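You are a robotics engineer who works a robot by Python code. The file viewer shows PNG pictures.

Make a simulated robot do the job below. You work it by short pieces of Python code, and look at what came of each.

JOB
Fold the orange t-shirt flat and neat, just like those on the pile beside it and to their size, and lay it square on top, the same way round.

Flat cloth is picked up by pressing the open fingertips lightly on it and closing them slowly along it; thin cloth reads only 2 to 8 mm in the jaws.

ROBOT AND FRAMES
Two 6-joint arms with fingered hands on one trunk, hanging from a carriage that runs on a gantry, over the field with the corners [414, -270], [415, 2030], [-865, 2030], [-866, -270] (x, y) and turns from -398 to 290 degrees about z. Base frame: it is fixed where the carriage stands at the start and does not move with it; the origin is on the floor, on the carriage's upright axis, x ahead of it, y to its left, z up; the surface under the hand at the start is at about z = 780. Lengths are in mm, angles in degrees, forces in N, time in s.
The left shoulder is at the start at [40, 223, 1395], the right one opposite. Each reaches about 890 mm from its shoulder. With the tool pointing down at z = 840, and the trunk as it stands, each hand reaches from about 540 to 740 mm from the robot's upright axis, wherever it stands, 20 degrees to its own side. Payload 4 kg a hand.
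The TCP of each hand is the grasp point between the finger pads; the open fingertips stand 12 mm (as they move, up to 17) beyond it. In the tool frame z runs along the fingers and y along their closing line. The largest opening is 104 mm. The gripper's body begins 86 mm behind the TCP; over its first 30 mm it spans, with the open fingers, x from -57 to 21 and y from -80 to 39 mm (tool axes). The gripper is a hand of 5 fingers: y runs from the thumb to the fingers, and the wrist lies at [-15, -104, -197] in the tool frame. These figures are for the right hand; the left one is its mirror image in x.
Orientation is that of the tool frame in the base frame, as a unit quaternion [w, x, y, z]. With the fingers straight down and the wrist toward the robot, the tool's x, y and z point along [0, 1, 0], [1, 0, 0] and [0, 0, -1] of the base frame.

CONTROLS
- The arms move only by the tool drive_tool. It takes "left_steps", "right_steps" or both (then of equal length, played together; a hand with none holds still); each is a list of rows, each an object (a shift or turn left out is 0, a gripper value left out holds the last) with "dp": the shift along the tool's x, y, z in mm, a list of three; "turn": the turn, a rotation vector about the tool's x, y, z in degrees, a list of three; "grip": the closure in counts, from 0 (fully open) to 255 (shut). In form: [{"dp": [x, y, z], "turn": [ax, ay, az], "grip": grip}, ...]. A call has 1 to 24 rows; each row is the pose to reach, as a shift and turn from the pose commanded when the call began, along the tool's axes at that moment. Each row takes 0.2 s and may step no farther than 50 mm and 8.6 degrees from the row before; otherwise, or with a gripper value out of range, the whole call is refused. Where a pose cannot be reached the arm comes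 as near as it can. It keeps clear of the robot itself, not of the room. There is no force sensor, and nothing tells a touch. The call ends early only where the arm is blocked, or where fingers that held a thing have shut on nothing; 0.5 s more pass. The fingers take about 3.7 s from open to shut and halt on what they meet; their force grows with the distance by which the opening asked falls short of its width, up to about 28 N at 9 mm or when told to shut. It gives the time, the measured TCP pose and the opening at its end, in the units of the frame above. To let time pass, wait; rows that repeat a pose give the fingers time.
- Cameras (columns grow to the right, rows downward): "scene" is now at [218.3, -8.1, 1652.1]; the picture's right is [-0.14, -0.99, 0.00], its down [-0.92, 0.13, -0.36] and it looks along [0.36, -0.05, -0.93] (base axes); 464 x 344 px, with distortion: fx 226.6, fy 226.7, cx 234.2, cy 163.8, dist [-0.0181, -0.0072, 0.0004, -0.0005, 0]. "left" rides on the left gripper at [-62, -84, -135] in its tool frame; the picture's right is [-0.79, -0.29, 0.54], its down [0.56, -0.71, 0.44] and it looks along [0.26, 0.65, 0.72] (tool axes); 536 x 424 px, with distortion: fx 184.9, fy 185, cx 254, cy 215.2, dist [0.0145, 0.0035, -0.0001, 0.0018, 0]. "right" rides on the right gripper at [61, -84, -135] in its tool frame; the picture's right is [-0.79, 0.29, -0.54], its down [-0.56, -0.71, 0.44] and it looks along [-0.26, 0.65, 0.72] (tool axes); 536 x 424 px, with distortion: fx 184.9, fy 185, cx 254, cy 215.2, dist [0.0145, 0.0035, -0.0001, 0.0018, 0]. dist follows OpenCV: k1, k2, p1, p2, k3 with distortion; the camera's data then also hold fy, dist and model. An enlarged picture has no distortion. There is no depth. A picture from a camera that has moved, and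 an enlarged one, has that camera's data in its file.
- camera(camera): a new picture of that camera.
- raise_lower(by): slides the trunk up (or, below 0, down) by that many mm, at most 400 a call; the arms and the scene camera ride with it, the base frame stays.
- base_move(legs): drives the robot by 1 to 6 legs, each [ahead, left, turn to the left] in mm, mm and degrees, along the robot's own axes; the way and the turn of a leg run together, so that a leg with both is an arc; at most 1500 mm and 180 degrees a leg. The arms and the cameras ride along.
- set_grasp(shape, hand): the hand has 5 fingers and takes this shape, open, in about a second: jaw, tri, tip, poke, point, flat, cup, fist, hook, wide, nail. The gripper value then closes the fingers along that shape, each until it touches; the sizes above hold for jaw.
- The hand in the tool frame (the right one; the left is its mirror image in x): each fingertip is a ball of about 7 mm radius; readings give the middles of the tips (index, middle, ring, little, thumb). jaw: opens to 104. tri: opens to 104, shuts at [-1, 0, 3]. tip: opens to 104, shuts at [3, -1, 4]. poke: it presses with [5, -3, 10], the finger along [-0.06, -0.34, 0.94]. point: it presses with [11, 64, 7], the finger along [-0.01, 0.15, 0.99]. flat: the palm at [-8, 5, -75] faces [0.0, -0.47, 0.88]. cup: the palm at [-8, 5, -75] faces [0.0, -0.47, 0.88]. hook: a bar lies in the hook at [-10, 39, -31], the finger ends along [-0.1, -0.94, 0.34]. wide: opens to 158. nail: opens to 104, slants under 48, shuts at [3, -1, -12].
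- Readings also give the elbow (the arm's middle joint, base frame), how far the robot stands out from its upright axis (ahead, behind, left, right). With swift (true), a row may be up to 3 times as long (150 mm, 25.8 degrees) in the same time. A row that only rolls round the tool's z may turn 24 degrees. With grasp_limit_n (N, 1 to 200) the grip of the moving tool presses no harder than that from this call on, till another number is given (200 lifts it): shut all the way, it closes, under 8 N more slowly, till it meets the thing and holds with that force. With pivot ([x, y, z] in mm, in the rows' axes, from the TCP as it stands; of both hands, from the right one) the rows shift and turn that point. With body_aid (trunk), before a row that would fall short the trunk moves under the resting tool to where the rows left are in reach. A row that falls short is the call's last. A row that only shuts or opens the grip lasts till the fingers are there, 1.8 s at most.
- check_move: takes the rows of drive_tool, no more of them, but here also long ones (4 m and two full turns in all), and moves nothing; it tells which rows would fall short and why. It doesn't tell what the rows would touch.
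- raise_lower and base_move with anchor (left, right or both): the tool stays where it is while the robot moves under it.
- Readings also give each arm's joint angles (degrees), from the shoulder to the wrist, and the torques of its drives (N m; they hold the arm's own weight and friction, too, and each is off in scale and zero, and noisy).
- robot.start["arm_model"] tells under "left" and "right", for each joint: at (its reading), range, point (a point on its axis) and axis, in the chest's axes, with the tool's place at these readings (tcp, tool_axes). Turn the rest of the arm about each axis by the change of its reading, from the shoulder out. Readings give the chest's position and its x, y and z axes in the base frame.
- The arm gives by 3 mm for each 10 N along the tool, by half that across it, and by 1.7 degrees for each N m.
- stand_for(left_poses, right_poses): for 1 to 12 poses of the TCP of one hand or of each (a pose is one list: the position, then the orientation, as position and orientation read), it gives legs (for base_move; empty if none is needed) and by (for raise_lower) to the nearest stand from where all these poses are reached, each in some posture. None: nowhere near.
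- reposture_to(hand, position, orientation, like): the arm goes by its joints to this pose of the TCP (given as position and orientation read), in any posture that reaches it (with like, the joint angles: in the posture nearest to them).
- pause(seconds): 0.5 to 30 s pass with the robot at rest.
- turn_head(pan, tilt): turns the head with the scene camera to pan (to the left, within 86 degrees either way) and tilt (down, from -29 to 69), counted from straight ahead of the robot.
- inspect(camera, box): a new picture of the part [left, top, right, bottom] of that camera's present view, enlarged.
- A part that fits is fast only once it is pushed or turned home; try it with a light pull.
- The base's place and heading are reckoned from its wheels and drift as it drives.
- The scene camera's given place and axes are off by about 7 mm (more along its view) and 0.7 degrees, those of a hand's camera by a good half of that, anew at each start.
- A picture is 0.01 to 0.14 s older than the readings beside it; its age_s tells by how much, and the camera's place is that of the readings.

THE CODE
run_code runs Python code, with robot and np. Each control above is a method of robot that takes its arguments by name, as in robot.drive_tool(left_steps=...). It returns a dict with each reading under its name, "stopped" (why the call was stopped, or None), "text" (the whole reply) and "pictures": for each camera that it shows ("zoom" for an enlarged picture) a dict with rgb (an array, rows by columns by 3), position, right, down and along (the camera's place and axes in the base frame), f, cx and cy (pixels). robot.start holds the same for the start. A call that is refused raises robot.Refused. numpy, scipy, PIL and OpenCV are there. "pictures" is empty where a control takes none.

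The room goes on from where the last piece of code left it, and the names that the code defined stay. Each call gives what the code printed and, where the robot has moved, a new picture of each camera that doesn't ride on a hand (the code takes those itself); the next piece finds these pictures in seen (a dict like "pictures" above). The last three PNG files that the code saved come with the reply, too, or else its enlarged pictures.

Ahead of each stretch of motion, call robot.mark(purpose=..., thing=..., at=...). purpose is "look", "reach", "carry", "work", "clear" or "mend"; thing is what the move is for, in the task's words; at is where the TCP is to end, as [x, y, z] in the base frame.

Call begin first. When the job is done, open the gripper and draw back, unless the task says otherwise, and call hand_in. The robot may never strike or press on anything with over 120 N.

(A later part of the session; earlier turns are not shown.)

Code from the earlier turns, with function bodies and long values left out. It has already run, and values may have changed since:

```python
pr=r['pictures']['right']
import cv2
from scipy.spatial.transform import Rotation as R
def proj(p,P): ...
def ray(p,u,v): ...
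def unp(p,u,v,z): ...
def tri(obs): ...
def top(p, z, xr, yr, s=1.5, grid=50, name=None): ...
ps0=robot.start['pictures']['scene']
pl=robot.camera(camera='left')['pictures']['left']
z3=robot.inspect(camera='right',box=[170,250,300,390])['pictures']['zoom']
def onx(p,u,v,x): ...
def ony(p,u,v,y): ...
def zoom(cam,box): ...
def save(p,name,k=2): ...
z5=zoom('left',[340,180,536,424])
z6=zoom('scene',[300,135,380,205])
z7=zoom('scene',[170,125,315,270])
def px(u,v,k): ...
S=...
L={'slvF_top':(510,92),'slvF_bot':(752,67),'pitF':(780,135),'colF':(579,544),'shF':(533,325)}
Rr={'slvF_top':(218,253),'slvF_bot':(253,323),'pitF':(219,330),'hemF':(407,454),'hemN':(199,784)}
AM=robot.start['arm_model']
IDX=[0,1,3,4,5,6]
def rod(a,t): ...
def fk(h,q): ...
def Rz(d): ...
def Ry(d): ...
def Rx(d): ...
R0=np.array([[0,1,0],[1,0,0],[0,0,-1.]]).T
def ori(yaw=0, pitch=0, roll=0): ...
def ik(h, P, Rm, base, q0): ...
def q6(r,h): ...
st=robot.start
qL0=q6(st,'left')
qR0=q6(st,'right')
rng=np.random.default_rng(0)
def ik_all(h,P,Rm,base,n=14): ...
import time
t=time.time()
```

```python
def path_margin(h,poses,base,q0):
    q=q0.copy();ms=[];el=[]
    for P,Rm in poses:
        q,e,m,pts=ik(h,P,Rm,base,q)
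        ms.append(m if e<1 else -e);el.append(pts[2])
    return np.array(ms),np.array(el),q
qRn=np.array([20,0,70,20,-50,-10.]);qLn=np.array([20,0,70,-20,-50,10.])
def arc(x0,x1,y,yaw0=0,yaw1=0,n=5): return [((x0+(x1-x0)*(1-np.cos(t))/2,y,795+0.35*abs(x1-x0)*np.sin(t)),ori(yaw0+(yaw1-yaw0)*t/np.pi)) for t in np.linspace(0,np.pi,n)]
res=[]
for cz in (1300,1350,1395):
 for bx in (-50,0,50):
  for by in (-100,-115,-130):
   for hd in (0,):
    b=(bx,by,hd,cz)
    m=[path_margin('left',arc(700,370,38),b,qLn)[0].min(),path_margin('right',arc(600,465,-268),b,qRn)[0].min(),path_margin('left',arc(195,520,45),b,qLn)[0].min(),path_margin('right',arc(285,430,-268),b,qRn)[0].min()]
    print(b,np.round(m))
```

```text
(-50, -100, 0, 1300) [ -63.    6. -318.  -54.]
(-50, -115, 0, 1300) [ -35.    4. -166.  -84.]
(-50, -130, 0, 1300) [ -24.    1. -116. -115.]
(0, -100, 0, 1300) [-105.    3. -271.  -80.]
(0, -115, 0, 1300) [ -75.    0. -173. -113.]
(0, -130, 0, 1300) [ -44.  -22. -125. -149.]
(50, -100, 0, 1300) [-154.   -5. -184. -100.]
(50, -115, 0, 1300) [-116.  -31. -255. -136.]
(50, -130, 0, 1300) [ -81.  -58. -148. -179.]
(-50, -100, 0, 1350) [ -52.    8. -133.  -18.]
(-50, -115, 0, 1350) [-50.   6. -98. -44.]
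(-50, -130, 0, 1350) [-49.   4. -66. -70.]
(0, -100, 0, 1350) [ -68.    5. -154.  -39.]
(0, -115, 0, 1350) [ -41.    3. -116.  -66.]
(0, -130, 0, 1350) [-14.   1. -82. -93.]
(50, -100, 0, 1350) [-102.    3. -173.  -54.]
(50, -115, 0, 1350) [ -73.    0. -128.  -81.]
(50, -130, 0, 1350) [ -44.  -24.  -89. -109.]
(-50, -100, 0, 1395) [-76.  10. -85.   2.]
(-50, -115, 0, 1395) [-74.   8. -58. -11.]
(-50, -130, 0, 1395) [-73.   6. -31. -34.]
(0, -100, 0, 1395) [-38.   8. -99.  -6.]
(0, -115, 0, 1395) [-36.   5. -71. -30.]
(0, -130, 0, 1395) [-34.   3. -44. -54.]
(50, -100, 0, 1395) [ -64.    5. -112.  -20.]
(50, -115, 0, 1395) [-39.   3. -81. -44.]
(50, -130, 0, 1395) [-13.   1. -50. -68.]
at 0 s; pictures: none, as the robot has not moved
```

```python
import itertools
def search(Lp,Rp,bxs,bys,hds,czs,topn=6):
    res=[]
    for b in itertools.product(bxs,bys,hds,czs):
        ml=path_margin('left',Lp,b,qLn)[0].min()
        if ml<0: continue
        mr=path_margin('right',Rp,b,qRn)[0].min()
        res.append((round(min(ml,mr),1),b,round(ml,1),round(mr,1)))
    res.sort(reverse=True);return res[:topn]
t=time.time()
print(search(arc(700,370,38,n=3),arc(600,465,-268,n=3),(0,40,80),(-130,-160,-190),(0,),(1350,1395,1430)))
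print(search(arc(700,370,38,-15,-15,n=3),arc(600,465,-268,15,15,n=3),(0,40,80),(-115,-140,-170),(0,),(1350,1395,1430)))
print(search(arc(195,520,45,n=3),arc(285,430,-268,n=3),(-100,-150,-200),(-115,-140,-170),(0,),(1350,1395,1430)))
print(search(arc(195,520,45,-15,-15,n=3),arc(285,430,-268,15,15,n=3),(-100,-150,-200),(-115,-140,-170),(0,),(1350,1395,1430)))
print(time.time()-t)
```

```text
[(np.float64(3.1), (80, -130, 0, 1430), np.float64(3.8), np.float64(3.1)), (np.float64(2.6), (40, -130, 0, 1395), np.float64(3.3), np.float64(2.6)), (np.float64(0.7), (80, -130, 0, 1395), np.float64(1.7), np.float64(0.7)), (np.float64(-8.9), (80, -160, 0, 1430), np.float64(9.2), np.float64(-8.9)), (np.float64(-14.8), (40, -160, 0, 1395), np.float64(8.8), np.float64(-14.8)), (np.float64(-35.3), (80, -160, 0, 1395), np.float64(7.7), np.float64(-35.3))]
[(np.float64(5.8), (80, -115, 0, 1430), np.float64(5.8), np.float64(8.9)), (np.float64(5.2), (80, -140, 0, 1430), np.float64(10.4), np.float64(5.2)), (np.float64(4.0), (80, -115, 0, 1395), np.float64(4.0), np.float64(7.2)), (np.float64(3.0), (80, -140, 0, 1395), np.float64(9.0), np.float64(3.0)), (np.float64(1.9), (40, -115, 0, 1350), np.float64(1.9), np.float64(6.3)), (np.float64(1.9), (40, -140, 0, 1350), np.float64(7.5), np.float64(1.9))]
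[(np.float64(2.6), (-100, -115, 0, 1430), np.float64(2.6), np.float64(5.2)), (np.float64(1.8), (-100, -140, 0, 1430), np.float64(7.0), np.float64(1.8)), (np.float64(0.4), (-100, -115, 0, 1395), np.float64(0.4), np.float64(3.0)), (np.float64(-7.8), (-100, -140, 0, 1395), np.float64(5.3), np.float64(-7.8)), (np.float64(-15.3), (-150, -140, 0, 1350), np.float64(3.8), np.float64(-15.3)), (np.float64(-21.7), (-100, -170, 0, 1430), np.float64(12.5), np.float64(-21.7))]
[(np.float64(7.3), (-100, -115, 0, 1430), np.float64(7.3), np.float64(8.9)), (np.float64(5.6), (-100, -115, 0, 1395), np.float64(5.6), np.float64(7.2)), (np.float64(5.3), (-100, -140, 0, 1430), np.float64(11.9), np.float64(5.3)), (np.float64(4.1), (-150, -115, 0, 1350), np.float64(4.1), np.float64(6.7)), (np.float64(3.0), (-100, -140, 0, 1395), np.float64(10.7), np.float64(3.0)), (np.float64(2.5), (-150, -140, 0, 1350), np.float64(9.6), np.float64(2.5))]
1.6914763450622559
at 0 s; pictures: none, as the robot has not moved
```

```python
def quat(Rm):
    x,y,z,w=R.from_matrix(Rm).as_quat();return [float(w),float(x),float(y),float(z)]
def rm(q): return R.from_quat([q[1],q[2],q[3],q[0]]).as_matrix()
b0=(0,0,0,1394.5)
qT,e,m,pts=ik('right',(550,-146,900),ori(10),b0,qRn);print(qT,e,m)
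for s_ in np.linspace(0,1,11):
    p,r_,pts,_=fk('right',qR0+(qT-qR0)*s_);o=np.array([0,0,1394.5])
    print(round(s_,1),'tcp',p+o,'fing',p+o+r_@[0,74,0],'cam',p+o+r_@[61,-84,-135],'wr',pts[4]+o,'el',pts[2]+o)
r=robot.check_move(right_steps=[{'dp':[160,117,193],'turn':[0,0,-10]}]);print(r['text'])
print(r.keys())
```

```text
[ 12.1 -16.   88.1  -9.6 -63.8 -10.4] 0.00022087043472178935 6.974662028425673
0.0 tcp [ 433.6 -305.3 1093.4] fing [ 507.6 -305.4 1093.4] cam [ 349.7 -244.3 1228.5] wr [ 329.1 -320.3 1290.6] el [  91.3 -495.6 1188.6]
0.1 tcp [ 460.  -211.7 1130.7] fing [ 533.5 -219.8 1133.2] cam [ 369.3 -222.6 1274.4] wr [ 337.9 -317.2 1285.5] el [  97.1 -468.6 1158.4]
0.2 tcp [ 484.4 -154.9 1204.4] fing [ 556.5 -170.5 1198.9] cam [ 389.9 -235.2 1321.2] wr [ 348.2 -316.  1278.9] el [ 103.  -438.2 1131.7]
0.3 tcp [ 510.6 -151.5 1287.8] fing [ 580.2 -165.9 1267.2] cam [ 412.3 -277.9 1345.8] wr [ 360.  -315.8 1269. ] el [ 109.1 -404.7 1108.9]
0.4 tcp [ 540.4 -198.9 1347.2] fing [ 606.3 -200.5 1313.5] cam [ 435.1 -331.8 1331.7] wr [ 373.1 -314.9 1254.6] el [ 115.1 -368.5 1090.3]
0.5 tcp [ 572.3 -275.4 1355.4] fing [ 634.  -256.6 1319.1] cam [ 455.1 -371.6 1277.8] wr [ 387.2 -311.4 1235.1] el [ 120.8 -330.4 1076.3]
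0.6 tcp [ 600.9 -346.8 1302.7] fing [ 659.7 -309.9 1277. ] cam [ 468.8 -376.6 1199.4] wr [ 401.8 -302.8 1210.7] el [ 126.  -290.6 1066.8]
0.7 tcp [ 618.8 -380.  1200.5] fing [ 677.8 -336.  1193.4] cam [ 474.  -340.  1120.1] wr [ 416.2 -286.8 1182.5] el [ 130.6 -250.  1062.2]
0.8 tcp [ 618.6 -354.8 1077.3] fing [ 681.6 -317.  1085.9] cam [ 471.5 -270.4 1061.6] wr [ 429.7 -261.5 1152.4] el [ 134.4 -208.9 1062.5]
0.9 tcp [ 595.7 -270.8  967.6] fing [ 664.7 -246.8  979.5] cam [ 464.4 -185.1 1034.1] wr [ 441.2 -225.7 1122.9] el [ 137.2 -168.  1067.6]
1.0 tcp [ 550. -146.  900.] fing [ 622.9 -133.2  900. ] cam [ 456.7 -100.5 1035. ] wr [ 449.7 -179.  1097.2] el [ 138.9 -128.  1077.5]
right hand would fall short: row 1 (row 1: joint 6 at its end (1 is at the shoulder); short by 167.0 mm and 6.0 degrees; the last pose is in reach with the trunk moved by 150.0 mm; with body_aid the robot looks for a place from which the rows are in reach)
right fingertips at the last pose, as now bent (base frame): [[606.0, -125.0, 897.0], [611.0, -146.0, 896.0], [614.0, -166.0, 900.0], [614.0, -191.0, 918.0], [493.0, -156.0, 898.0]]
dict_keys(['stopped', 'text', 'right hand would fall short', 'right fingertips at the last pose, as now bent (base frame)', 'pictures'])
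at 0 s; pictures: scene
```

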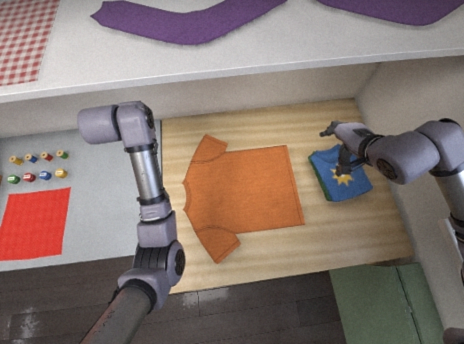

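```python
for P,yaw in [((450,-300,940),0),((450,-280,930),15),((480,-260,920),25),((430,-300,920),10),((500,-230,920),35)]:
    q=qR0.copy()
    for s_ in np.linspace(0,1,8):
        q,e,m,pts=ik('right',np.array([433.5,-305.7,1092.9])*(1-s_)+s_*np.array(P),ori(yaw*s_),b0,q)
    tr=np.array([fk('right',q+(qT-q)*s_)[0]+[0,0,1394.5] for s_ in np.linspace(0,1,11)])
    print(P,yaw,q,round(e,1),round(m,1),'max',tr.max(0),'min',tr.min(0))
```

```text
(450, -300, 940) 0 [  -4.1   34.1  108.7 -152.2   65.  -168.6] 0.0 3.4 max [ 606.2 -146.  1236.7] min [ 450.  -365.2  900. ]
(450, -280, 930) 15 [  -3.2   32.3  103.7 -142.1   61.7 -172. ] 59.0 0.0 max [ 611.3 -146.  1216.5] min [ 453.2 -363.4  900. ]
(480, -260, 920) 25 [   3.9   26.6   94.2 -137.9   63.7 -172. ] 119.9 0.0 max [ 631.4 -146.  1207.2] min [ 488.4 -348.8  900. ]
(430, -300, 920) 10 [  -8.    36.4  105.7 -143.4   57.7 -172. ] 31.5 0.0 max [ 599.9 -146.  1204.3] min [ 431.6 -374.2  900. ]
(500, -230, 920) 35 [  10.1   21.4   87.4 -136.3   67.9 -172. ] 166.7 0.0 max [ 649.4 -132.2 1210.6] min [ 513.1 -333.4  900. ]
at 0 s; pictures: none, as the robot has not moved
```

```python
from scipy.interpolate import CubicSpline,PchipInterpolator
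from scipy.spatial.transform import Slerp
cmd={};last={'r':robot.start};grip={'left':0,'right':0}
def sync(r,hs=('left','right')):
    for h in hs: cmd[h]=(np.array(r[h+'_position'],float),rm(r[h+'_orientation']))
    last['r']=r
sync(robot.start)
def show(r):
    print('t',r.get('time'),'stopped',r['stopped'],'base',r.get('robot x, y, heading'),'chest',r.get('chest position'))
    for h in ('left','right'):
        if h+'_position' in r:
            print(h,r[h+'_position'],'dev',np.array(r[h+'_position'])-cmd[h][0],'gap',r[h+'_finger_gap'],'q',r[h+'_joint angles'],'\n   tq',r[h+'_joint torques'],'tips',r[h+'_fingertips'])
    for k in r:
        if 'short' in k: print(k,r[k])
def rows(h,poses):
    P0,Rc=cmd[h];out=[]
    for P,Rm,g in poses:
        d={'dp':[float(v) for v in Rc.T@(np.array(P)-P0)],'turn':[float(v) for v in np.degrees(R.from_matrix(Rc.T@Rm).as_rotvec())]}
        if g is not None:d['grip']=int(round(g))
        out.append(d)
    return out
def spline(h,wps,n,ease=True,start=None):
    # wps: (P,Rm,grip or None); smooth path from the commanded pose
    P0,Rc=start or cmd[h];Ps=np.array([P0]+[w[0] for w in wps],float);Rs=R.from_matrix([Rc]+[w[1] for w in wps])
    gs=[grip[h]]
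    for w in wps: gs.append(gs[-1] if w[2] is None else w[2])
    d=np.linalg.norm(np.diff(Ps,axis=0),axis=1)+3*np.degrees((Rs[:-1].inv()*Rs[1:]).magnitude())+1e-3
    s=np.r_[0,np.cumsum(d)]/d.sum();u=np.arange(1,n+1)/n
    if ease:u=0.35*u+0.65*(1-np.cos(np.pi*u))/2
    u=np.clip(u,0,s[-1])
    Pp=PchipInterpolator(s,Ps)(u);Rr=Slerp(s,Rs)(u).as_matrix();G=np.interp(u,s,gs)
    return list(zip(Pp,Rr,G))
def drive(L=None,Rt=None,check=False,quiet=False,**kw):
    a={}
    if L:a['left_steps']=rows('left',L)
    if Rt:a['right_steps']=rows('right',Rt)
    if check:
        r=robot.check_move(**a);print(r['text']);return r
    r=robot.drive_tool(**a,**kw);last['r']=r
    bad=r['stopped'] or 'short' in r['text']
    for h,p in (('left',L),('right',Rt)):
        if p:
            cmd[h]=(np.array(p[-1][0],float),p[-1][1])
            if p[-1][2] is not None: grip[h]=p[-1][2]
    if bad: print('!!',r['text'])
    if not quiet:show(r)
    return r
robot.mark(purpose='reach',thing='orange t-shirt, far sleeve and far hem corner',at=[650,160,900])
Lp=spline('left',[((645,160,900),ori(-10),130)],10);Rp=spline('right',[((450,-300,940),ori(0),100)],10)
r=drive(Lp,Rp)
print(r['text'])
```

```text
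t 2.5 stopped None base [3.9, 1.7, 0.1] chest [0.1, -0.1, 1394.5]
left [645.4, 159.6, 900.0] dev [ 0.4 -0.4  0. ] gap 49.5 q [29.2, -10.5, 0.0, 63.6, -5.3, -56.6, -6.4] 
   tq [18.26, -3.3, -2.95, 7.7, -0.86, 0.53, 0.18] tips [[-7.5, 31.5, 3.6], [9.6, 31.6, 4.6], [29.0, 33.0, -0.6], [50.3, 32.9, -11.7], [0.3, -32.2, 3.3]]
right [449.8, -300.1, 939.9] dev [-0.2 -0.1 -0.1] gap 63.1 q [-4.1, 34.0, 0.0, 108.8, -152.3, 65.2, -168.4] 
   tq [7.41, 8.45, -0.18, 7.17, 0.71, -0.74, 0.05] tips [[9.6, 37.7, 3.7], [-9.9, 39.4, 4.2], [-28.9, 38.5, 0.0], [-51.1, 38.7, -12.8], [-0.6, -38.5, 3.3]]
time: 2.5
left_position: [645.4, 159.6, 900.0]
left_orientation: [-0.001, 0.766, 0.643, -0.001]
left_finger_gap: 49.5
left_shape: jaw
left_fingertips: [[-7.5, 31.5, 3.6], [9.6, 31.6, 4.6], [29.0, 33.0, -0.6], [50.3, 32.9, -11.7], [0.3, -32.2, 3.3]]
left_joint angles: [29.2, -10.5, 0.0, 63.6, -5.3, -56.6, -6.4]
left_joint torques: [18.26, -3.3, -2.95, 7.7, -0.86, 0.53, 0.18]
left_elbow: [232.0, 160.0, 1114.0]
right_position: [449.8, -300.1, 939.9]
right_orientation: [-0.001, 0.708, 0.707, -0.001]
right_finger_gap: 63.1
right_shape: jaw
right_fingertips: [[9.6, 37.7, 3.7], [-9.9, 39.4, 4.2], [-28.9, 38.5, 0.0], [-51.1, 38.7, -12.8], [-0.6, -38.5, 3.3]]
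right_joint angles: [-4.1, 34.0, 0.0, 108.8, -152.3, 65.2, -168.4]
right_joint torques: [7.41, 8.45, -0.18, 7.17, 0.71, -0.74, 0.05]
right_elbow: [50.0, -416.0, 1108.0]
left joints allow a turn about the tool's z of: [60.0, -30.0]
right joints allow a turn about the tool's z of: [10.0, 0.0]
trunk travel left (down, up): [-648.0, 152.0]
robot x, y, heading: [3.9, 1.7, 0.1]
stands out: [710.0, 90.0, 290.0, 490.0]
chest position: [0.1, -0.1, 1394.5]
chest axes: [[1.0, 0.0, 0.0001], [0.0, 1.0, -0.0001], [-0.0001, 0.0001, 1.0]]
head pan, tilt: [-7.9, 68.8]
at 2 s; pictures: scene
```

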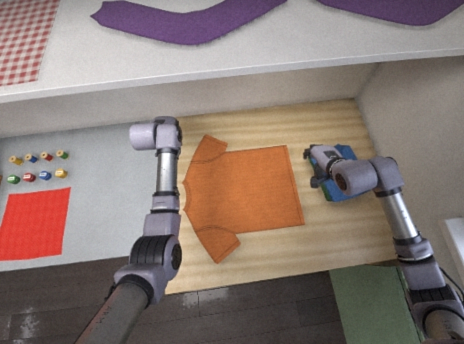

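```python
pr1=robot.camera(camera='right')['pictures']['right'];pl1=robot.camera(camera='left')['pictures']['left']
zr1=zoom('right',[130,130,370,370]);save(zr1,'a.png')
robot.mark(purpose='reach',thing='orange t-shirt, far hem corner',at=[550,-146,900])
try:
    r=robot.reposture_to(hand='right',position=[550,-146,900],orientation=quat(ori(10)),like=[12.1,-16,0,88.1,-9.6,-63.8,-10.4])
    sync(r,['right']);show(r);print(r['stands out'])
except robot.Refused as e: print('refused',e)
```

```text
refused it found no way there; nothing moved
at 2 s; pictures: scene, a.png
```

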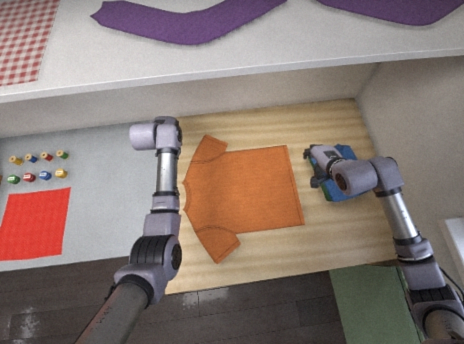

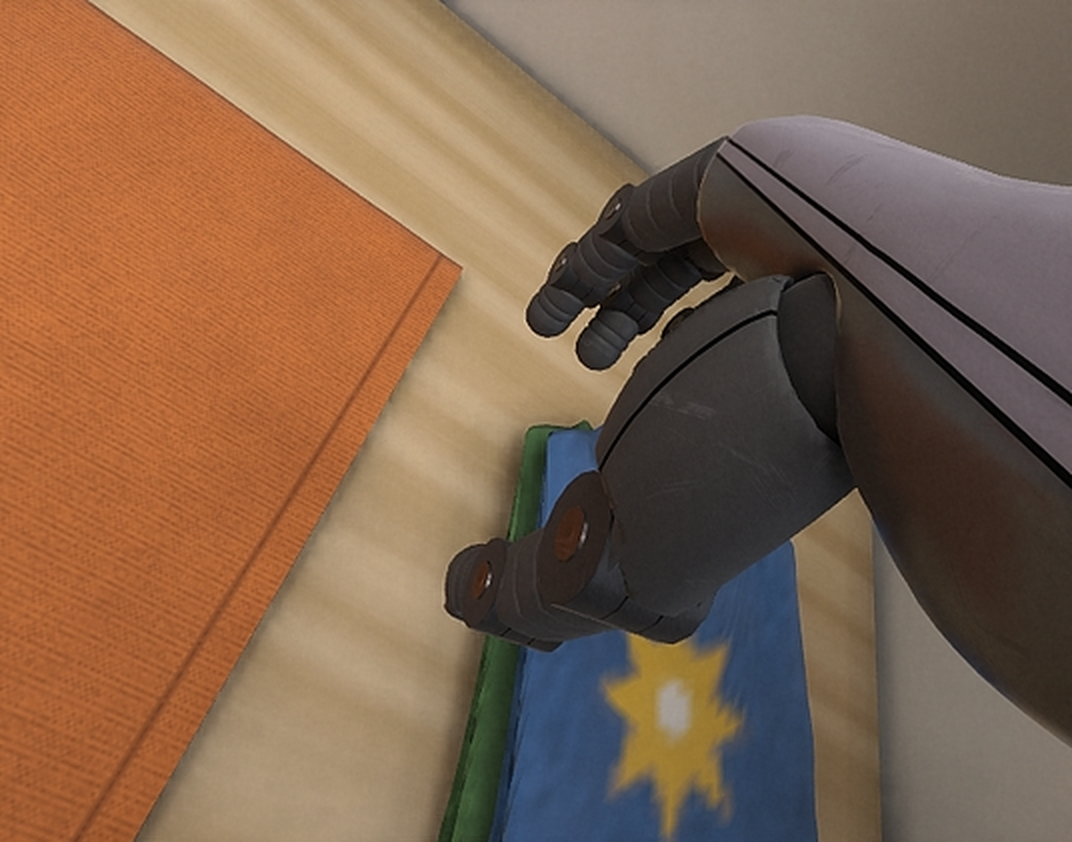

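```python
qR1=q6(last['r'],'right');o=np.array([0,0,1394.5])
HP=np.array([[0,0,15],[24,50,10],[-61,50,0],[0,-45,10],[24,74,-60],[-61,60,-60],[75,-100,-150],[75,-100,-120],[-61,-68,-129],[24,-68,-129]])
def evalpath(qa,qb,h='right'):
    pa=fk(h,qa)[0];pb=fk(h,qb)[0];dev=0;zs=[];ys=[];zl=[]
    for s_ in np.linspace(0,1,21):
        p,r_,pts,_=fk(h,qa+(qb-qa)*s_);t=np.clip((p-pa)@(pb-pa)/((pb-pa)@(pb-pa)),0,1)
        dev=max(dev,np.linalg.norm(p-pa-t*(pb-pa)));H=p+o+HP@r_.T;zs.append(H[:,2].max());ys.append(H[:,1].min());zl.append(H[:,2].min())
    return round(dev),round(max(zs)),round(min(ys)),round(min(zl))
out=[]
for x,y,z,pit,yaw in itertools.product((550,620,690),(-146,-220,-300),(880,940,1000),(0,20,40),(-20,10)):
    q,e,m,_=ik('right',(x,y,z),ori(yaw,pit),b0,qRn)
    if e<1 and m>2 and q[4]<-8: out.append((evalpath(qR1,q),(x,y,z,pit,yaw),q.round()))
out.sort(key=lambda a:a[0][0])
for a in out[:25]:print(a)
```

```text
((87, 1137, -417, 843), (690, -300, 880, 40, -20), array([  24.,    6.,   38., -128.,  -20.,  139.]))
((101, 1158, -362, 903), (690, -220, 940, 40, -20), array([  20.,   -5.,   53., -102.,  -23.,  103.]))
((103, 1135, -385, 843), (690, -220, 880, 40, -20), array([  25.,   -2.,   36., -126.,  -26.,  132.]))
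((104, 1152, -361, 903), (550, -146, 940, 40, -20), array([  -5.,  -18.,   80., -109.,  -23.,   95.]))
((105, 1144, -393, 843), (620, -300, 880, 40, -20), array([   9.,    5.,   58., -113.,  -19.,  124.]))
((105, 1162, -391, 903), (690, -300, 940, 40, -20), array([ 20.,   3.,  53., -96., -18., 104.]))
((106, 1134, -361, 843), (550, -146, 880, 40, -20), array([  -2.,  -13.,   68., -123.,  -26.,  117.]))
((106, 1141, -362, 843), (620, -220, 880, 40, -20), array([  10.,   -4.,   57., -116.,  -23.,  119.]))
((108, 1155, -361, 903), (620, -146, 940, 40, -20), array([   8.,  -15.,   66., -106.,  -26.,   97.]))
((108, 1152, -361, 903), (690, -146, 940, 40, -20), array([  22.,  -12.,   48., -110.,  -28.,  106.]))
((110, 1135, -361, 843), (620, -146, 880, 40, -20), array([  11.,  -11.,   53., -122.,  -29.,  119.]))
((113, 1141, -361, 843), (550, -220, 880, 40, -20), array([  -3.,   -5.,   71., -114.,  -22.,  116.]))
((114, 1178, -361, 925), (620, -146, 1000, 40, -20), array([  7., -21.,  77., -90., -26.,  73.]))
((114, 1175, -361, 925), (690, -146, 1000, 40, -20), array([ 20., -16.,  61., -93., -28.,  82.]))
((116, 1163, -361, 903), (620, -220, 940, 40, -20), array([  7.,  -8.,  70., -94., -22.,  92.]))
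((120, 1162, -361, 903), (550, -220, 940, 40, -20), array([ -5.,  -9.,  83., -93., -21.,  88.]))
((121, 1130, -370, 843), (690, -146, 880, 40, -20), array([  28.,   -9.,   29., -128.,  -33.,  131.]))
((122, 1145, -378, 843), (550, -300, 880, 40, -20), array([  -3.,    5.,   72., -107.,  -19.,  118.]))
((122, 1187, -361, 925), (690, -220, 1000, 40, -20), array([ 19.,  -9.,  65., -79., -25.,  74.]))
((136, 1194, -361, 925), (620, -220, 1000, 40, -20), array([  7., -13.,  82., -72., -25.,  63.]))
((138, 1170, -372, 903), (620, -300, 940, 40, -20), array([  7.,   2.,  71., -83., -19.,  89.]))
((143, 1195, -361, 925), (550, -220, 1000, 40, -20), array([ -5., -16.,  95., -70., -23.,  56.]))
((150, 1197, -375, 925), (690, -300, 1000, 40, -20), array([ 19.,  -1.,  67., -65., -22.,  67.]))
((154, 1171, -370, 903), (550, -300, 940, 40, -20), array([ -5.,   1.,  84., -79., -20.,  85.]))
((174, 1208, -370, 925), (620, -300, 1000, 40, -20), array([  7.,  -2.,  84., -56., -25.,  56.]))
at 2 s; pictures: none, as the robot has not moved
```

```python
out=[]
for x,y,z,pit,yaw in itertools.product((500,550,600),(-146,-180),(880,920,960),(0,10,20,30),(-20,-10,0,10)):
    q,e,m,_=ik('right',(x,y,z),ori(yaw,pit),b0,qRn)
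    if e<1 and m>2 and q[4]<-8:
        ev=evalpath(qR1,q)
        if ev[0]<192: out.append((round(np.degrees(R.from_matrix(ori(yaw,pit).T@ori(10)).magnitude())),ev,(x,y,z,pit,yaw),q.round()))
out.sort(key=lambda a:a[0])
for a in out[:14]:print(a)
```

```text
(36, (152, 1153, -361, 849), (500, -146, 880, 30, -10), array([-11., -17.,  83., -80., -13.,  67.]))
(36, (175, 1162, -361, 849), (500, -180, 880, 30, -10), array([-11., -14.,  85., -67., -13.,  57.]))
(36, (153, 1156, -361, 849), (550, -146, 880, 30, -10), array([ -2., -16.,  75., -79., -15.,  68.]))
(36, (172, 1164, -361, 849), (550, -180, 880, 30, -10), array([ -2., -13.,  77., -68., -15.,  59.]))
(36, (145, 1156, -361, 849), (600, -146, 880, 30, -10), array([  7., -13.,  65., -82., -16.,  73.]))
(36, (181, 1180, -361, 889), (600, -146, 920, 30, -10), array([  6., -18.,  75., -61., -20.,  47.]))
(36, (160, 1162, -361, 849), (600, -180, 880, 30, -10), array([  6., -10.,  67., -72., -15.,  66.]))
(42, (143, 1148, -361, 849), (500, -146, 880, 30, -20), array([-10., -19.,  80., -96., -22.,  84.]))
(42, (157, 1154, -361, 849), (500, -180, 880, 30, -20), array([-10., -16.,  82., -88., -22.,  79.]))
(42, (175, 1171, -361, 889), (500, -180, 920, 30, -20), array([-11., -21.,  90., -74., -23.,  60.]))
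(42, (146, 1151, -361, 849), (550, -146, 880, 30, -20), array([ -1., -18.,  72., -93., -24.,  84.]))
(42, (157, 1157, -361, 849), (550, -180, 880, 30, -20), array([ -1., -14.,  74., -86., -23.,  80.]))
(42, (175, 1175, -361, 889), (550, -180, 920, 30, -20), array([ -2., -18.,  82., -73., -25.,  61.]))
(42, (144, 1152, -361, 849), (600, -146, 880, 30, -20), array([  8., -16.,  61., -93., -26.,  87.]))
at 2 s; pictures: none, as the robot has not moved
```

```python
robot.mark(purpose='reach',thing='orange t-shirt, far hem corner',at=[600,-146,920])
try:
    r=robot.reposture_to(hand='right',position=[600,-146,920],orientation=quat(ori(-10,30)),like=[6,-18,0,75,-61,-20,47])
    sync(r,['right']);show(r);print(r['stands out'])
except robot.Refused as e: print('refused',e)
```

```text
refused it found no way there; nothing moved
at 2 s; pictures: scene
```

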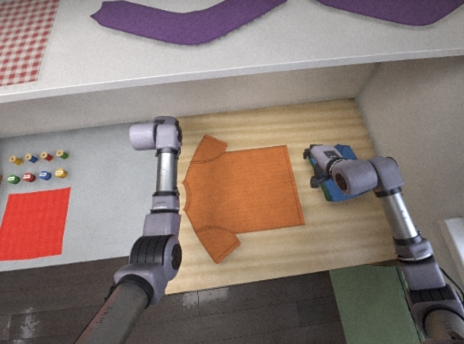

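```python
for x,y,z,pit,yaw in [(600,-146,880,30,-10),(550,-146,880,30,-20),(620,-146,940,40,-20),(620,-146,880,40,-20)]:
    q,e,m,_=ik('right',(x,y,z),ori(yaw,pit),b0,qRn)
    robot.mark(purpose='reach',thing='orange t-shirt, far hem corner',at=[x,y,z])
    try:
        r=robot.reposture_to(hand='right',position=[x,y,z],orientation=quat(ori(yaw,pit)),like=[float(v) for v in np.insert(q,2,0)])
        sync(r,['right']);show(r);print(r['stands out']);break
    except robot.Refused as e: print('refused',(x,y,z,pit,yaw),e)
```

```text
refused (600, -146, 880, 30, -10) it found no way there; nothing moved
refused (550, -146, 880, 30, -20) it found no way there; nothing moved
refused (620, -146, 940, 40, -20) it found no way there; nothing moved
refused (620, -146, 880, 40, -20) it found no way there; nothing moved
at 2 s; pictures: scene
```

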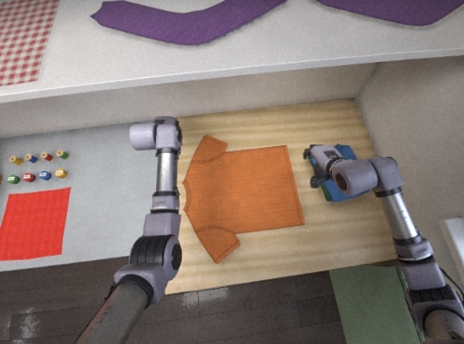

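```python
def jposes(h,qs,base=b0,g=None):
    B=Rz(base[2]);out=[]
    for q in qs:
        p,r_,_,_=fk(h,q);out.append((B@p+[base[0],base[1],base[3]],B@r_,g))
    return out
qE=ik('right',(600,-146,920),ori(-10,30),b0,qRn)[0]
qs=[qR1+(qE-qR1)*s_ for s_ in np.linspace(0,1,25)[1:]]
Pz=jposes('right',qs)
for q,(p,r_,_) in zip(qs,Pz):print(q.round(),p.round())
r=drive(None,Pz,check=True)
```

```text
[  -4.   32.  107. -148.   62. -159.] [ 461. -267.  946.]
[  -3.   30.  106. -145.   58. -150.] [ 474. -238.  956.]
[  -3.   27.  105. -141.   55. -141.] [ 487. -213.  970.]
[  -2.   25.  103. -137.   51. -133.] [ 501. -191.  987.]
[  -2.   23.  102. -133.   47. -124.] [ 514. -175. 1006.]
[  -2.   21.  100. -129.   44. -115.] [ 528. -163. 1026.]
[  -1.   19.   99. -126.   40. -106.] [ 541. -157. 1045.]
[  -1.   17.   98. -122.   37.  -97.] [ 554. -156. 1063.]
[  -0.   14.   96. -118.   33.  -88.] [ 566. -159. 1079.]
[  -0.   12.   95. -114.   30.  -79.] [ 578. -165. 1091.]
[   0.   10.   93. -110.   26.  -70.] [ 588. -175. 1099.]
[   1.    8.   92. -107.   23.  -61.] [ 597. -185. 1102.]
[   1.    6.   90. -103.   19.  -52.] [ 604. -197. 1101.]
[  2.   4.  89. -99.  15. -43.] [ 610. -207. 1096.]
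[  2.   1.  88. -95.  12. -34.] [ 614. -216. 1086.]
[  2.  -1.  86. -91.   8. -25.] [ 617. -223. 1072.]
[  3.  -3.  85. -88.   5. -16.] [ 619. -227. 1056.]
[  3.  -5.  83. -84.   1.  -7.] [ 619. -226. 1037.]
[  4.  -7.  82. -80.  -2.   2.] [ 618. -222. 1017.]
[  4.  -9.  81. -76.  -6.  11.] [ 616. -214.  996.]
[  4. -12.  79. -72.  -9.  20.] [ 613. -202.  975.]
[  5. -14.  78. -69. -13.  29.] [ 610. -186.  956.]
[  5. -16.  76. -65. -16.  38.] [ 605. -168.  937.]
[  6. -18.  75. -61. -20.  47.] [ 600. -146.  920.]
right hand would fall short: row 13, 14, 15, 16, 17, 18, 19, 20, 21, 22, 23, 24 (row 13: joint 4 at its end (1 is at the shoulder); short by 6.0 mm and 180.0 degrees; another posture of the arm reaches the last pose; with body_aid the robot looks for a place from which the rows are in reach)
right fingertips at the last pose, as now bent (base frame): [[636.0, -143.0, 936.0], [634.0, -162.0, 936.0], [628.0, -180.0, 940.0], [619.0, -201.0, 950.0], [568.0, -140.0, 898.0]]
at 2 s; pictures: scene
```

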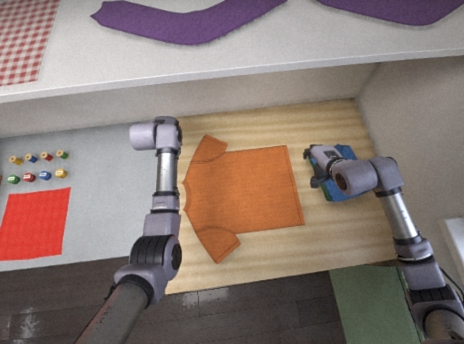

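```python
def rows(h,poses):
    P0,Rc=cmd[h];out=[];prev=np.zeros(3)
    for P,Rm,g in poses:
        v=np.degrees(R.from_matrix(Rc.T@Rm).as_rotvec());n=np.linalg.norm(v)
        if n>1e-6:
            v2=v*(1-360/n)
            if np.linalg.norm(v2-prev)<np.linalg.norm(v-prev): v=v2
        prev=v
        d={'dp':[float(x) for x in Rc.T@(np.array(P)-P0)],'turn':[float(x) for x in v]}
        if g is not None:d['grip']=int(round(g))
        out.append(d)
    return out
r=drive(None,Pz,check=True)
print([np.round(x['turn']) for x in rows('right',Pz)])
```

```text
right hand would fall short: row 22, 23, 24 (row 22: the arm would meet the robot's body; short by 6.0 mm and 5.0 degrees; another posture of the arm reaches the last pose; with body_aid the robot looks for a place from which the rows are in reach)
right fingertips at the last pose, as now bent (base frame): [[636.0, -143.0, 936.0], [634.0, -162.0, 936.0], [628.0, -180.0, 940.0], [619.0, -201.0, 950.0], [568.0, -140.0, 898.0]]
[array([-2., 12.,  7.]), array([-3., 24., 14.]), array([-3., 36., 21.]), array([-2., 49., 29.]), array([-1., 61., 36.]), array([ 1., 74., 43.]), array([ 4., 86., 51.]), array([ 7., 99., 58.]), array([ 11., 112.,  66.]), array([ 17., 124.,  73.]), array([ 23., 136.,  80.]), array([ 31., 148.,  87.]), array([ 39., 160.,  94.]), array([ 49., 171., 100.]), array([ 61., 182., 105.]), array([ 75., 192., 110.]), array([ 92., 201., 114.]), array([111., 208., 115.]), array([136., 213., 114.]), array([166., 213., 107.]), array([204., 205.,  91.]), array([250., 182.,  57.]), array([298., 127.,  -6.]), array([ 311.,   27., -102.])]
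at 2 s; pictures: scene
```

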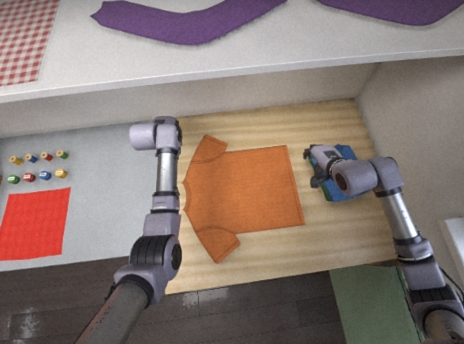

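```python
import re
def chk(L=None,Rt=None):
    a={}
    if L:a['left_steps']=rows('left',L)
    if Rt:a['right_steps']=rows('right',Rt)
    r=robot.check_move(**a)
    return {k:v for k,v in r.items() if 'short' in k},r['text']
qLc=q6(last['r'],'left')
for el in (70,110):
  for j1 in (-20,-10,0,10,20,30):
    qa=np.array([j1,8,el,-5,-50,0.])
    qs=[qLc+(qa-qLc)*s_ for s_ in (.15,.3,.45,.6,.8,1)]
    qs[0][1]=-4;qs[1][1]=2;qs[2][1]=6;qs[3][1]=8;qs[4][1]=8
    j2s=np.arange(6,-23.1,-1.7)
    qs+=[np.array([j1,j2,el,-5,-50,0.]) for j2 in j2s]
    d,t=chk(jposes('left',qs))
    m=re.search(r'\(row (\d+): ([^;]*)',t)
    print(el,j1,(qs[int(m.group(1))-1].round(1),m.group(2),fk('left',qs[int(m.group(1))-1])[2][2]) if m else 'ok')
```

```text
70 -20 (array([-20. , -12.7,  70. ,  -5. , -50. ,   0. ]), "the arm would meet the robot's body", array([ -46.3,  147.4, -325.8]))
70 -10 (array([-10. , -12.7,  70. ,  -5. , -50. ,   0. ]), "the arm would meet the robot's body", array([  11.5,  147.4, -335.8]))
70 0 (array([  0. , -12.7,  70. ,  -5. , -50. ,   0. ]), "the arm would meet the robot's body", array([  70.3,  147.4, -335.7]))
70 10 (array([ 10. , -12.7,  70. ,  -5. , -50. ,   0. ]), "the arm would meet the robot's body", array([ 128.1,  147.4, -325.3]))
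70 20 (array([ 20. , -12.7,  70. ,  -5. , -50. ,   0. ]), "the arm would meet the robot's body", array([ 183.3,  147.4, -305.1]))
70 30 (array([ 30. , -16.1,  70. ,  -5. , -50. ,   0. ]), "the arm would meet the robot's body", array([ 231.5,  127.6, -271.2]))
110 -20 (array([-20. , -12.7, 110. ,  -5. , -50. ,   0. ]), "the arm would meet the robot's body", array([ -46.3,  147.4, -325.8]))
110 -10 (array([-10. , -12.7, 110. ,  -5. , -50. ,   0. ]), "the arm would meet the robot's body", array([  11.5,  147.4, -335.8]))
110 0 (array([  0. , -12.7, 110. ,  -5. , -50. ,   0. ]), "the arm would meet the robot's body", array([  70.3,  147.4, -335.7]))
110 10 (array([ 10. , -12.7, 110. ,  -5. , -50. ,   0. ]), "the arm would meet the robot's body", array([ 128.1,  147.4, -325.3]))
110 20 (array([ 20. , -12.7, 110. ,  -5. , -50. ,   0. ]), "the arm would meet the robot's body", array([ 183.3,  147.4, -305.1]))
110 30 (array([ 30. , -16.1, 110. ,  -5. , -50. ,   0. ]), "the arm would meet the robot's body", array([ 231.5,  127.6, -271.2]))
at 2 s; pictures: scene
```

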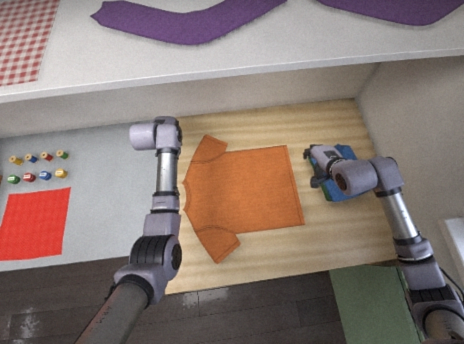

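```python
_ik=ik
def ik(h,P,Rm,base,q0):
    q,e,m,pts=_ik(h,P,Rm,base,q0)
    return q,e,min(m,q[1]+11.5+max(0,q[0]-22)*0.45),pts
def search(Lp,Rp,bxs,bys,hds,czs,topn=4):
    res=[]
    for b in itertools.product(bxs,bys,hds,czs):
        ml=path_margin('left',Lp,b,qLn)[0].min()
        if ml<-3: continue
        mr=path_margin('right',Rp,b,qRn)[0].min()
        res.append((round(float(min(ml,mr)),1),b,round(float(ml),1),round(float(mr),1)))
    res.sort(reverse=True);return res[:topn]
for yl,yr in ((-15,15),(-25,25),(-30,35),(-20,40)):
    print(yl,yr,search(arc(700,370,42,yl,yl,n=3),arc(600,465,-270,yr,yr,n=3),(0,40,80,120),(-100,-115,-130,-145,-160),(0,),(1300,1350,1395,1430,1470)))
    print('   ',search(arc(195,520,48,yl,yl,n=3),arc(285,430,-270,yr,yr,n=3),(-60,-100,-140,-180),(-100,-115,-130,-145,-160),(0,),(1300,1350,1395,1430,1470)))
```

```text
-15 15 [(-4.0, (120, -130, 0, 1470), -2.0, -4.0), (-4.5, (80, -130, 0, 1430), -2.2, -4.5), (-6.1, (120, -145, 0, 1470), 0.8, -6.1), (-6.7, (80, -145, 0, 1430), 0.6, -6.7)]
    [(-4.0, (-60, -130, 0, 1470), -0.7, -4.0), (-4.5, (-100, -130, 0, 1430), -0.9, -4.5), (-5.0, (-140, -130, 0, 1395), -1.3, -5.0), (-6.1, (-60, -130, 0, 1430), -2.5, -6.1)]
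-25 25 [(-1.4, (120, -130, 0, 1470), 1.3, -1.4), (-1.5, (120, -115, 0, 1470), -1.5, 0.9), (-1.6, (80, -115, 0, 1430), -1.6, 0.5), (-1.8, (80, -130, 0, 1430), 1.2, -1.8)]
    [(-0.2, (-60, -115, 0, 1470), -0.2, 0.8), (-0.4, (-100, -115, 0, 1430), -0.4, 0.5), (-1.4, (-60, -130, 0, 1470), 2.6, -1.4), (-1.7, (-100, -115, 0, 1395), -1.7, -0.9)]
-30 35 [(1.2, (120, -130, 0, 1470), 3.0, 1.2), (0.8, (80, -130, 0, 1430), 2.8, 0.8), (0.2, (120, -115, 0, 1470), 0.2, 3.5), (-0.3, (120, -130, 0, 1430), 1.7, -0.3)]
    [(1.4, (-60, -115, 0, 1470), 1.4, 3.4), (1.3, (-100, -115, 0, 1430), 1.3, 3.2), (1.2, (-60, -130, 0, 1470), 4.2, 1.2), (0.9, (-100, -130, 0, 1430), 4.1, 0.9)]
-20 40 [(0.2, (120, -145, 0, 1470), 2.5, 0.2), (-0.2, (80, -145, 0, 1430), 2.3, -0.2), (-0.3, (120, -130, 0, 1470), -0.3, 2.4), (-0.5, (80, -130, 0, 1430), -0.5, 2.1)]
    [(0.9, (-60, -130, 0, 1470), 0.9, 2.4), (0.8, (-100, -130, 0, 1430), 0.8, 2.1), (0.2, (-60, -145, 0, 1470), 3.7, 0.2), (-0.2, (-100, -145, 0, 1430), 3.6, -0.2)]
at 2 s; pictures: none, as the robot has not moved
```

```python
for yl0,yl1,yr0,yr1 in ((0,-35,5,45),(-10,-35,10,45),(-10,-40,20,45)):
    print(yl0,yl1,yr0,yr1,search(arc(698,370,46,yl0,yl1,n=5),arc(600,465,-274,yr0,yr1,n=5),(0,40,80,120),(-100,-115,-130,-145,-160),(0,),(1300,1350,1395,1430)))
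    print('   ',search(arc(198,520,56,yl1,yl0,n=5),arc(285,430,-274,yr1,yr0,n=5),(-60,-100,-140,-180),(-100,-115,-130,-145,-160),(0,),(1300,1350,1395,1430)))
```

```text
0 -35 5 45 [(-1.8, (40, -130, 0, 1395), -0.3, -1.8), (-1.9, (80, -130, 0, 1430), -0.6, -1.9), (-3.1, (120, -130, 0, 1430), -2.1, -3.1), (-3.2, (80, -130, 0, 1395), -2.0, -3.2)]
    [(-0.9, (-140, -115, 0, 1395), -0.9, 0.1), (-1.3, (-100, -115, 0, 1430), -1.3, 0.0), (-1.5, (-100, -130, 0, 1430), 1.5, -1.5), (-1.5, (-140, -130, 0, 1395), 1.8, -1.5)]
-10 -35 10 45 [(-0.9, (40, -130, 0, 1395), 1.0, -0.9), (-1.0, (80, -130, 0, 1430), 1.1, -1.0), (-2.1, (80, -115, 0, 1430), -2.1, 0.7), (-2.2, (120, -130, 0, 1430), -0.2, -2.2)]
    [(0.4, (-100, -115, 0, 1430), 0.4, 0.9), (0.1, (-140, -115, 0, 1395), 0.1, 1.0), (-0.6, (-140, -130, 0, 1395), 3.4, -0.6), (-0.7, (-100, -130, 0, 1430), 3.2, -0.7)]
-10 -40 20 45 [(0.9, (40, -130, 0, 1395), 2.2, 0.9), (0.8, (80, -130, 0, 1430), 1.9, 0.8), (-0.3, (120, -130, 0, 1430), 0.7, -0.3), (-0.4, (80, -130, 0, 1395), 0.8, -0.4)]
    [(1.5, (-140, -115, 0, 1395), 1.5, 3.1), (1.2, (-100, -115, 0, 1430), 1.2, 3.0), (0.9, (-140, -130, 0, 1395), 4.2, 0.9), (0.8, (-100, -130, 0, 1430), 4.0, 0.8)]
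at 2 s; pictures: none, as the robot has not moved
```

```python
out=[]
for x,y,z,pit,yaw in itertools.product((550,600,640),(-146,-180,-220),(880,920,960),(0,10,20,30),(-20,-10,0,10,20)):
    q,e,m,_=ik('right',(x,y,z),ori(yaw,pit),b0,qRn)
    if e<1 and m>1 and q[4]<-8:
        ev=evalpath(qR1,q)
        out.append((round(np.degrees(R.from_matrix(ori(yaw,pit).T@ori(20)).magnitude())),ev,(x,y,z,pit,yaw),q.round()))
out.sort(key=lambda a:(a[0],a[1][0]))
c=[a for a in out if a[1][0]<195]
for a in c[:8]:print(a)
for a in c[:8]:
    x,y,z,pit,yaw=a[2];q=a[3]
    robot.mark(purpose='reach',thing='orange t-shirt, far hem corner',at=[x,y,z])
    try:
        r=robot.reposture_to(hand='right',position=[x,y,z],orientation=quat(ori(yaw,pit)),like=[float(v) for v in np.insert(q,2,0)])
        sync(r,['right']);show(r);print(r['stands out']);break
    except robot.Refused as e: print('refused',(x,y,z,pit,yaw),e)
```

```text
(42, (143, 1158, -361, 849), (640, -180, 880, 30, -10), array([ 14.,  -9.,  57., -80., -14.,  76.]))
(42, (157, 1164, -361, 849), (640, -220, 880, 30, -10), array([ 13.,  -5.,  59., -70., -13.,  69.]))
(42, (160, 1162, -361, 849), (600, -180, 880, 30, -10), array([  6., -10.,  67., -72., -15.,  66.]))
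(42, (179, 1170, -361, 849), (600, -220, 880, 30, -10), array([  6.,  -7.,  69., -61., -14.,  58.]))
(50, (149, 1159, -361, 849), (640, -220, 880, 30, -20), array([ 15.,  -7.,  56., -84., -23.,  85.]))
(50, (162, 1162, -361, 849), (600, -220, 880, 30, -20), array([  7.,  -8.,  66., -80., -23.,  79.]))
(50, (171, 1163, -361, 849), (550, -220, 880, 30, -20), array([ -1., -10.,  76., -78., -22.,  75.]))
(50, (174, 1180, -361, 889), (640, -220, 920, 30, -20), array([ 13., -10.,  66., -68., -26.,  65.]))
t 7.5 stopped None base [3.9, 1.7, 0.1] chest [-0.1, -0.1, 1394.9]
left [644.9, 159.8, 899.8] dev [-0.1 -0.2 -0.2] gap 50.8 q [29.1, -10.5, 0.0, 63.7, -5.3, -56.6, -6.4] 
   tq [18.94, -3.34, -3.0, 7.51, -0.85, 0.64, 0.21] tips [[-8.1, 31.1, 3.5], [10.3, 33.5, 3.7], [29.0, 33.0, -0.6], [50.3, 32.9, -11.7], [0.9, -32.6, 3.0]]
right [640.1, -180.5, 879.6] dev [0. 0. 0.] gap 63.4 q [13.6, -8.4, 0.0, 56.9, -81.0, -14.5, 77.9] 
   tq [13.19, -1.88, -0.23, 8.42, -0.56, 0.41, -0.02] tips [[9.6, 37.7, 3.7], [-9.9, 39.4, 4.2], [-28.9, 38.5, 0.0], [-51.1, 38.7, -12.8], [-0.6, -38.5, 3.3]]
[710.0, 90.0, 290.0, 290.0]
at 8 s; pictures: scene
```

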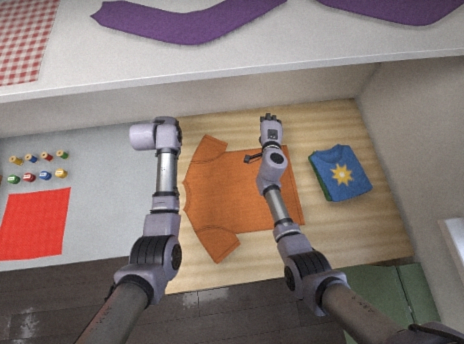

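```python
zp0=zoom('scene',[300,135,380,205]);save(zp0,'a.png')
pr2=robot.camera(camera='right')['pictures']['right']
robot.mark(purpose='reach',thing='orange t-shirt, far edge',at=[685,33,900])
r=robot.base_move(legs=[[40,-127,0]]);sync(r);show(r)
ps1=robot.camera(camera='scene')['pictures']['scene'];print(ps1['position'])
uv,_=proj(ps1,[[450,-460,810]]);u,v=uv[0];print(u,v)
zp1=zoom('scene',[int(u-42),int(v-35),int(u+38),int(v+35)]);save(zp1,'b.png')
pr3=robot.camera(camera='right')['pictures']['right'];pl3=robot.camera(camera='left')['pictures']['left']
save(np.hstack([pl3['rgb'],pr3['rgb']]),'c.png',1.3)
```

```text
t 9.0 stopped None base [37.4, -128.5, 0.3] chest [38.8, -125.7, 1394.9]
left [683.4, 35.7, 900.0] dev [0. 0. 0.] gap 50.8 q [29.1, -10.5, 0.0, 63.7, -5.3, -56.6, -6.5] 
   tq [18.61, -3.89, -3.23, 7.5, -0.92, 0.63, 0.17] tips [[-8.1, 31.1, 3.5], [9.2, 32.6, 4.3], [29.0, 33.0, -0.6], [50.3, 32.9, -11.7], [0.9, -32.6, 3.0]]
right [679.0, -304.3, 880.0] dev [0. 0. 0.] gap 63.4 q [13.5, -8.5, 0.0, 57.0, -80.9, -14.5, 77.6] 
   tq [12.99, -1.98, -0.15, 8.34, -0.52, 0.35, -0.04] tips [[9.6, 37.7, 3.7], [-9.9, 39.4, 4.2], [-28.9, 38.5, 0.0], [-51.1, 38.7, -12.8], [-0.6, -38.5, 3.3]]
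[ 257.1 -133.2 1652.5]
311.4157954710772 186.1946176240333
at 9 s; pictures: scene, a.png, b.png, c.png
```

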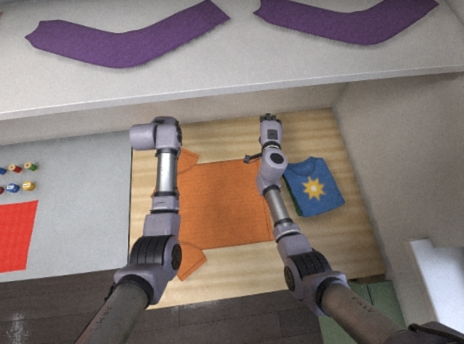

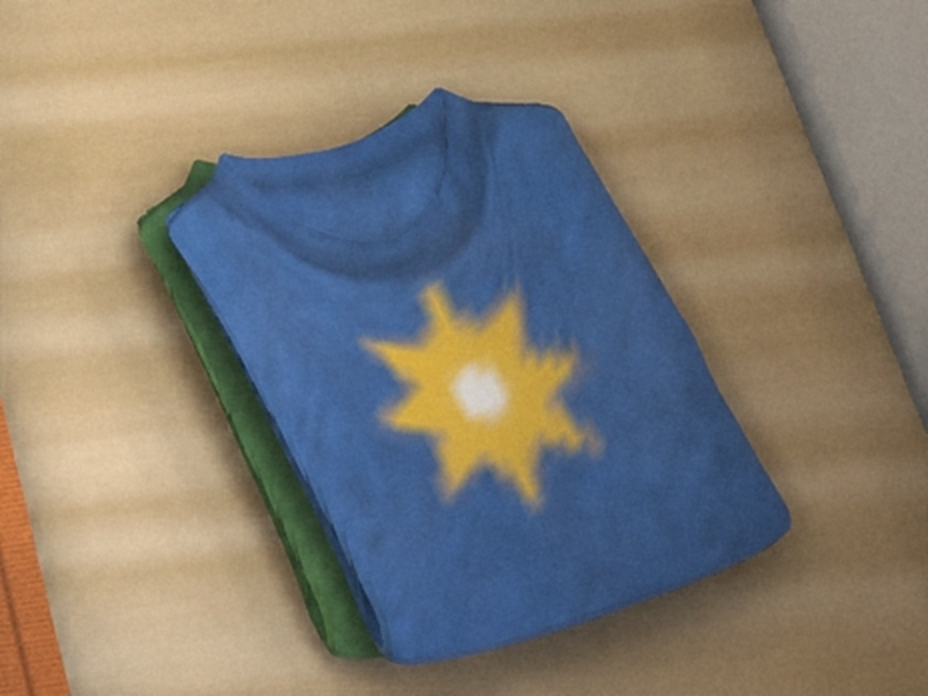

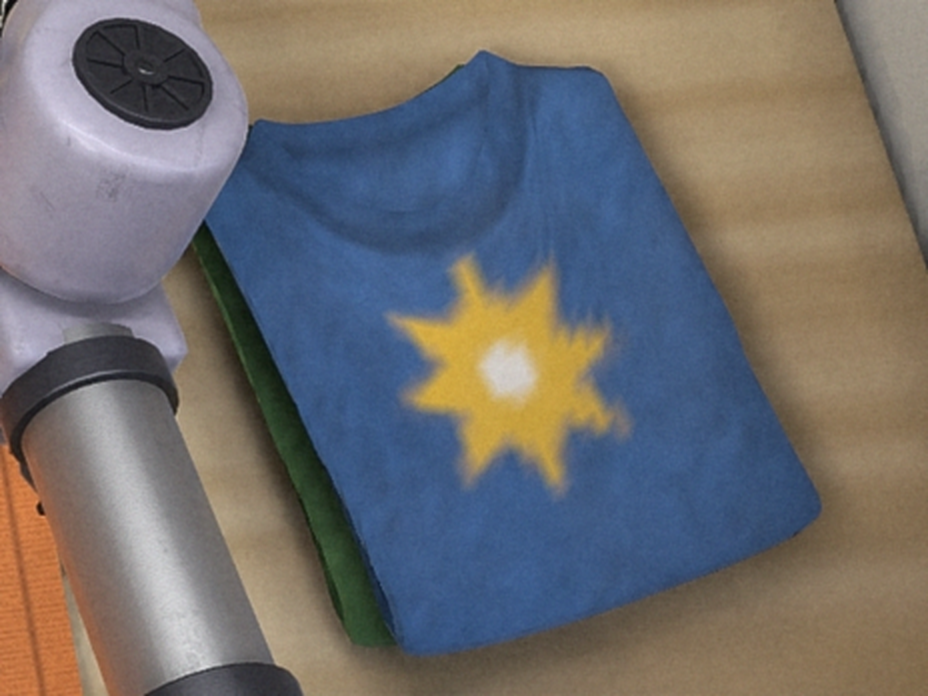

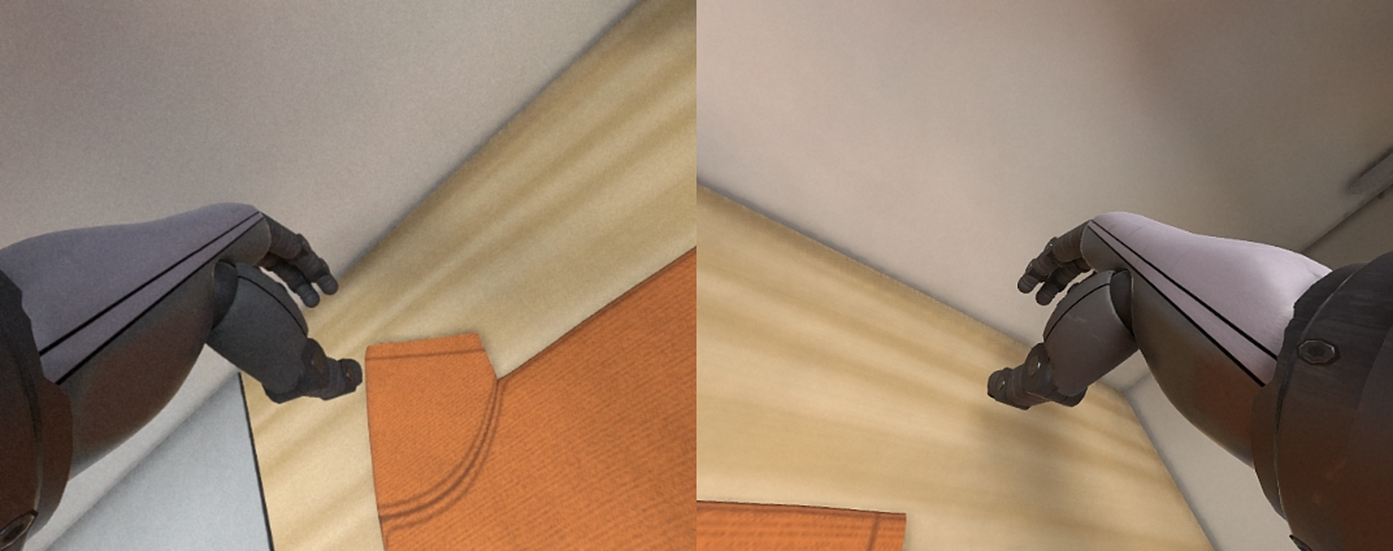

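```python
def omask(im):
    f=im.astype(float)+1;return (f[...,0]-f[...,1])/(f[...,0]+f[...,1])   # orange high, wood low
nom={'slvF_top':(711,49),'slvF_bot':(653,-41),'pitF':(616,-26),'hemF':(610,-284),'hemN':(277,-283),'colF':(504,164),'colN':(397,166),'slvN_top':(187,56),'slvN_bot':(243,-35),'pitN':(279,-23)}
pics={'pl':(pl,'L',0),'pl1':(pl1,'L',0),'pl3':(pl3,'L',1),'pr':(pr,'R',0),'pr1':(pr1,'R',0),'pr2':(pr2,'R',0),'pr3':(pr3,'R',1),'z7':(z7,'S',0)}
tiles=[]
for n,(p,c,mv) in pics.items():
    row=[]
    for k,(x,y) in nom.items():
        im=top(p,782,(x-20,x+20),(y-20,y+20),3,grid=0)
        cv2.line(im,(60,0),(60,120),(0,0,255),1);cv2.line(im,(0,60),(120,60),(0,0,255),1);cv2.putText(im,n+' '+k,(2,10),0,0.35,(255,255,255),1)
        row.append(im)
    tiles.append(np.hstack(row))
save(np.vstack(tiles),'a.png',1)
# pile height from the two scene views
def ncc_z(pa,pb,xr,yr,zs):
    o_=[]
    for z in zs:
        a=top(pa,z,xr,yr,1,grid=0).astype(float);b=top(pb,z,xr,yr,1,grid=0).astype(float)
        a-=a.mean((0,1));b-=b.mean((0,1));o_.append((a*b).sum()/np.sqrt((a*a).sum()*(b*b).sum()))
    i=int(np.argmax(o_));return zs[i],round(o_[i],3)
zs=np.arange(760,860,1.)
print('star',ncc_z(zp0,zp1,(385,490),(-520,-410),zs),ncc_z(zp0,pr1,(385,450),(-520,-410),zs),ncc_z(zp1,pr1,(385,450),(-520,-410),zs),ncc_z(pr,pr1,(385,420),(-520,-450),zs))
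print('table',ncc_z(ps0,ps1,(150,270),(-80,80),zs))
```

```text
star (np.float64(816.0), np.float64(0.991)) (np.float64(791.0), np.float64(0.968)) (np.float64(800.0), np.float64(0.956)) (np.float64(816.0), np.float64(0.968))
table (np.float64(760.0), np.float64(0.836))
at 9 s; pictures: a.png
```

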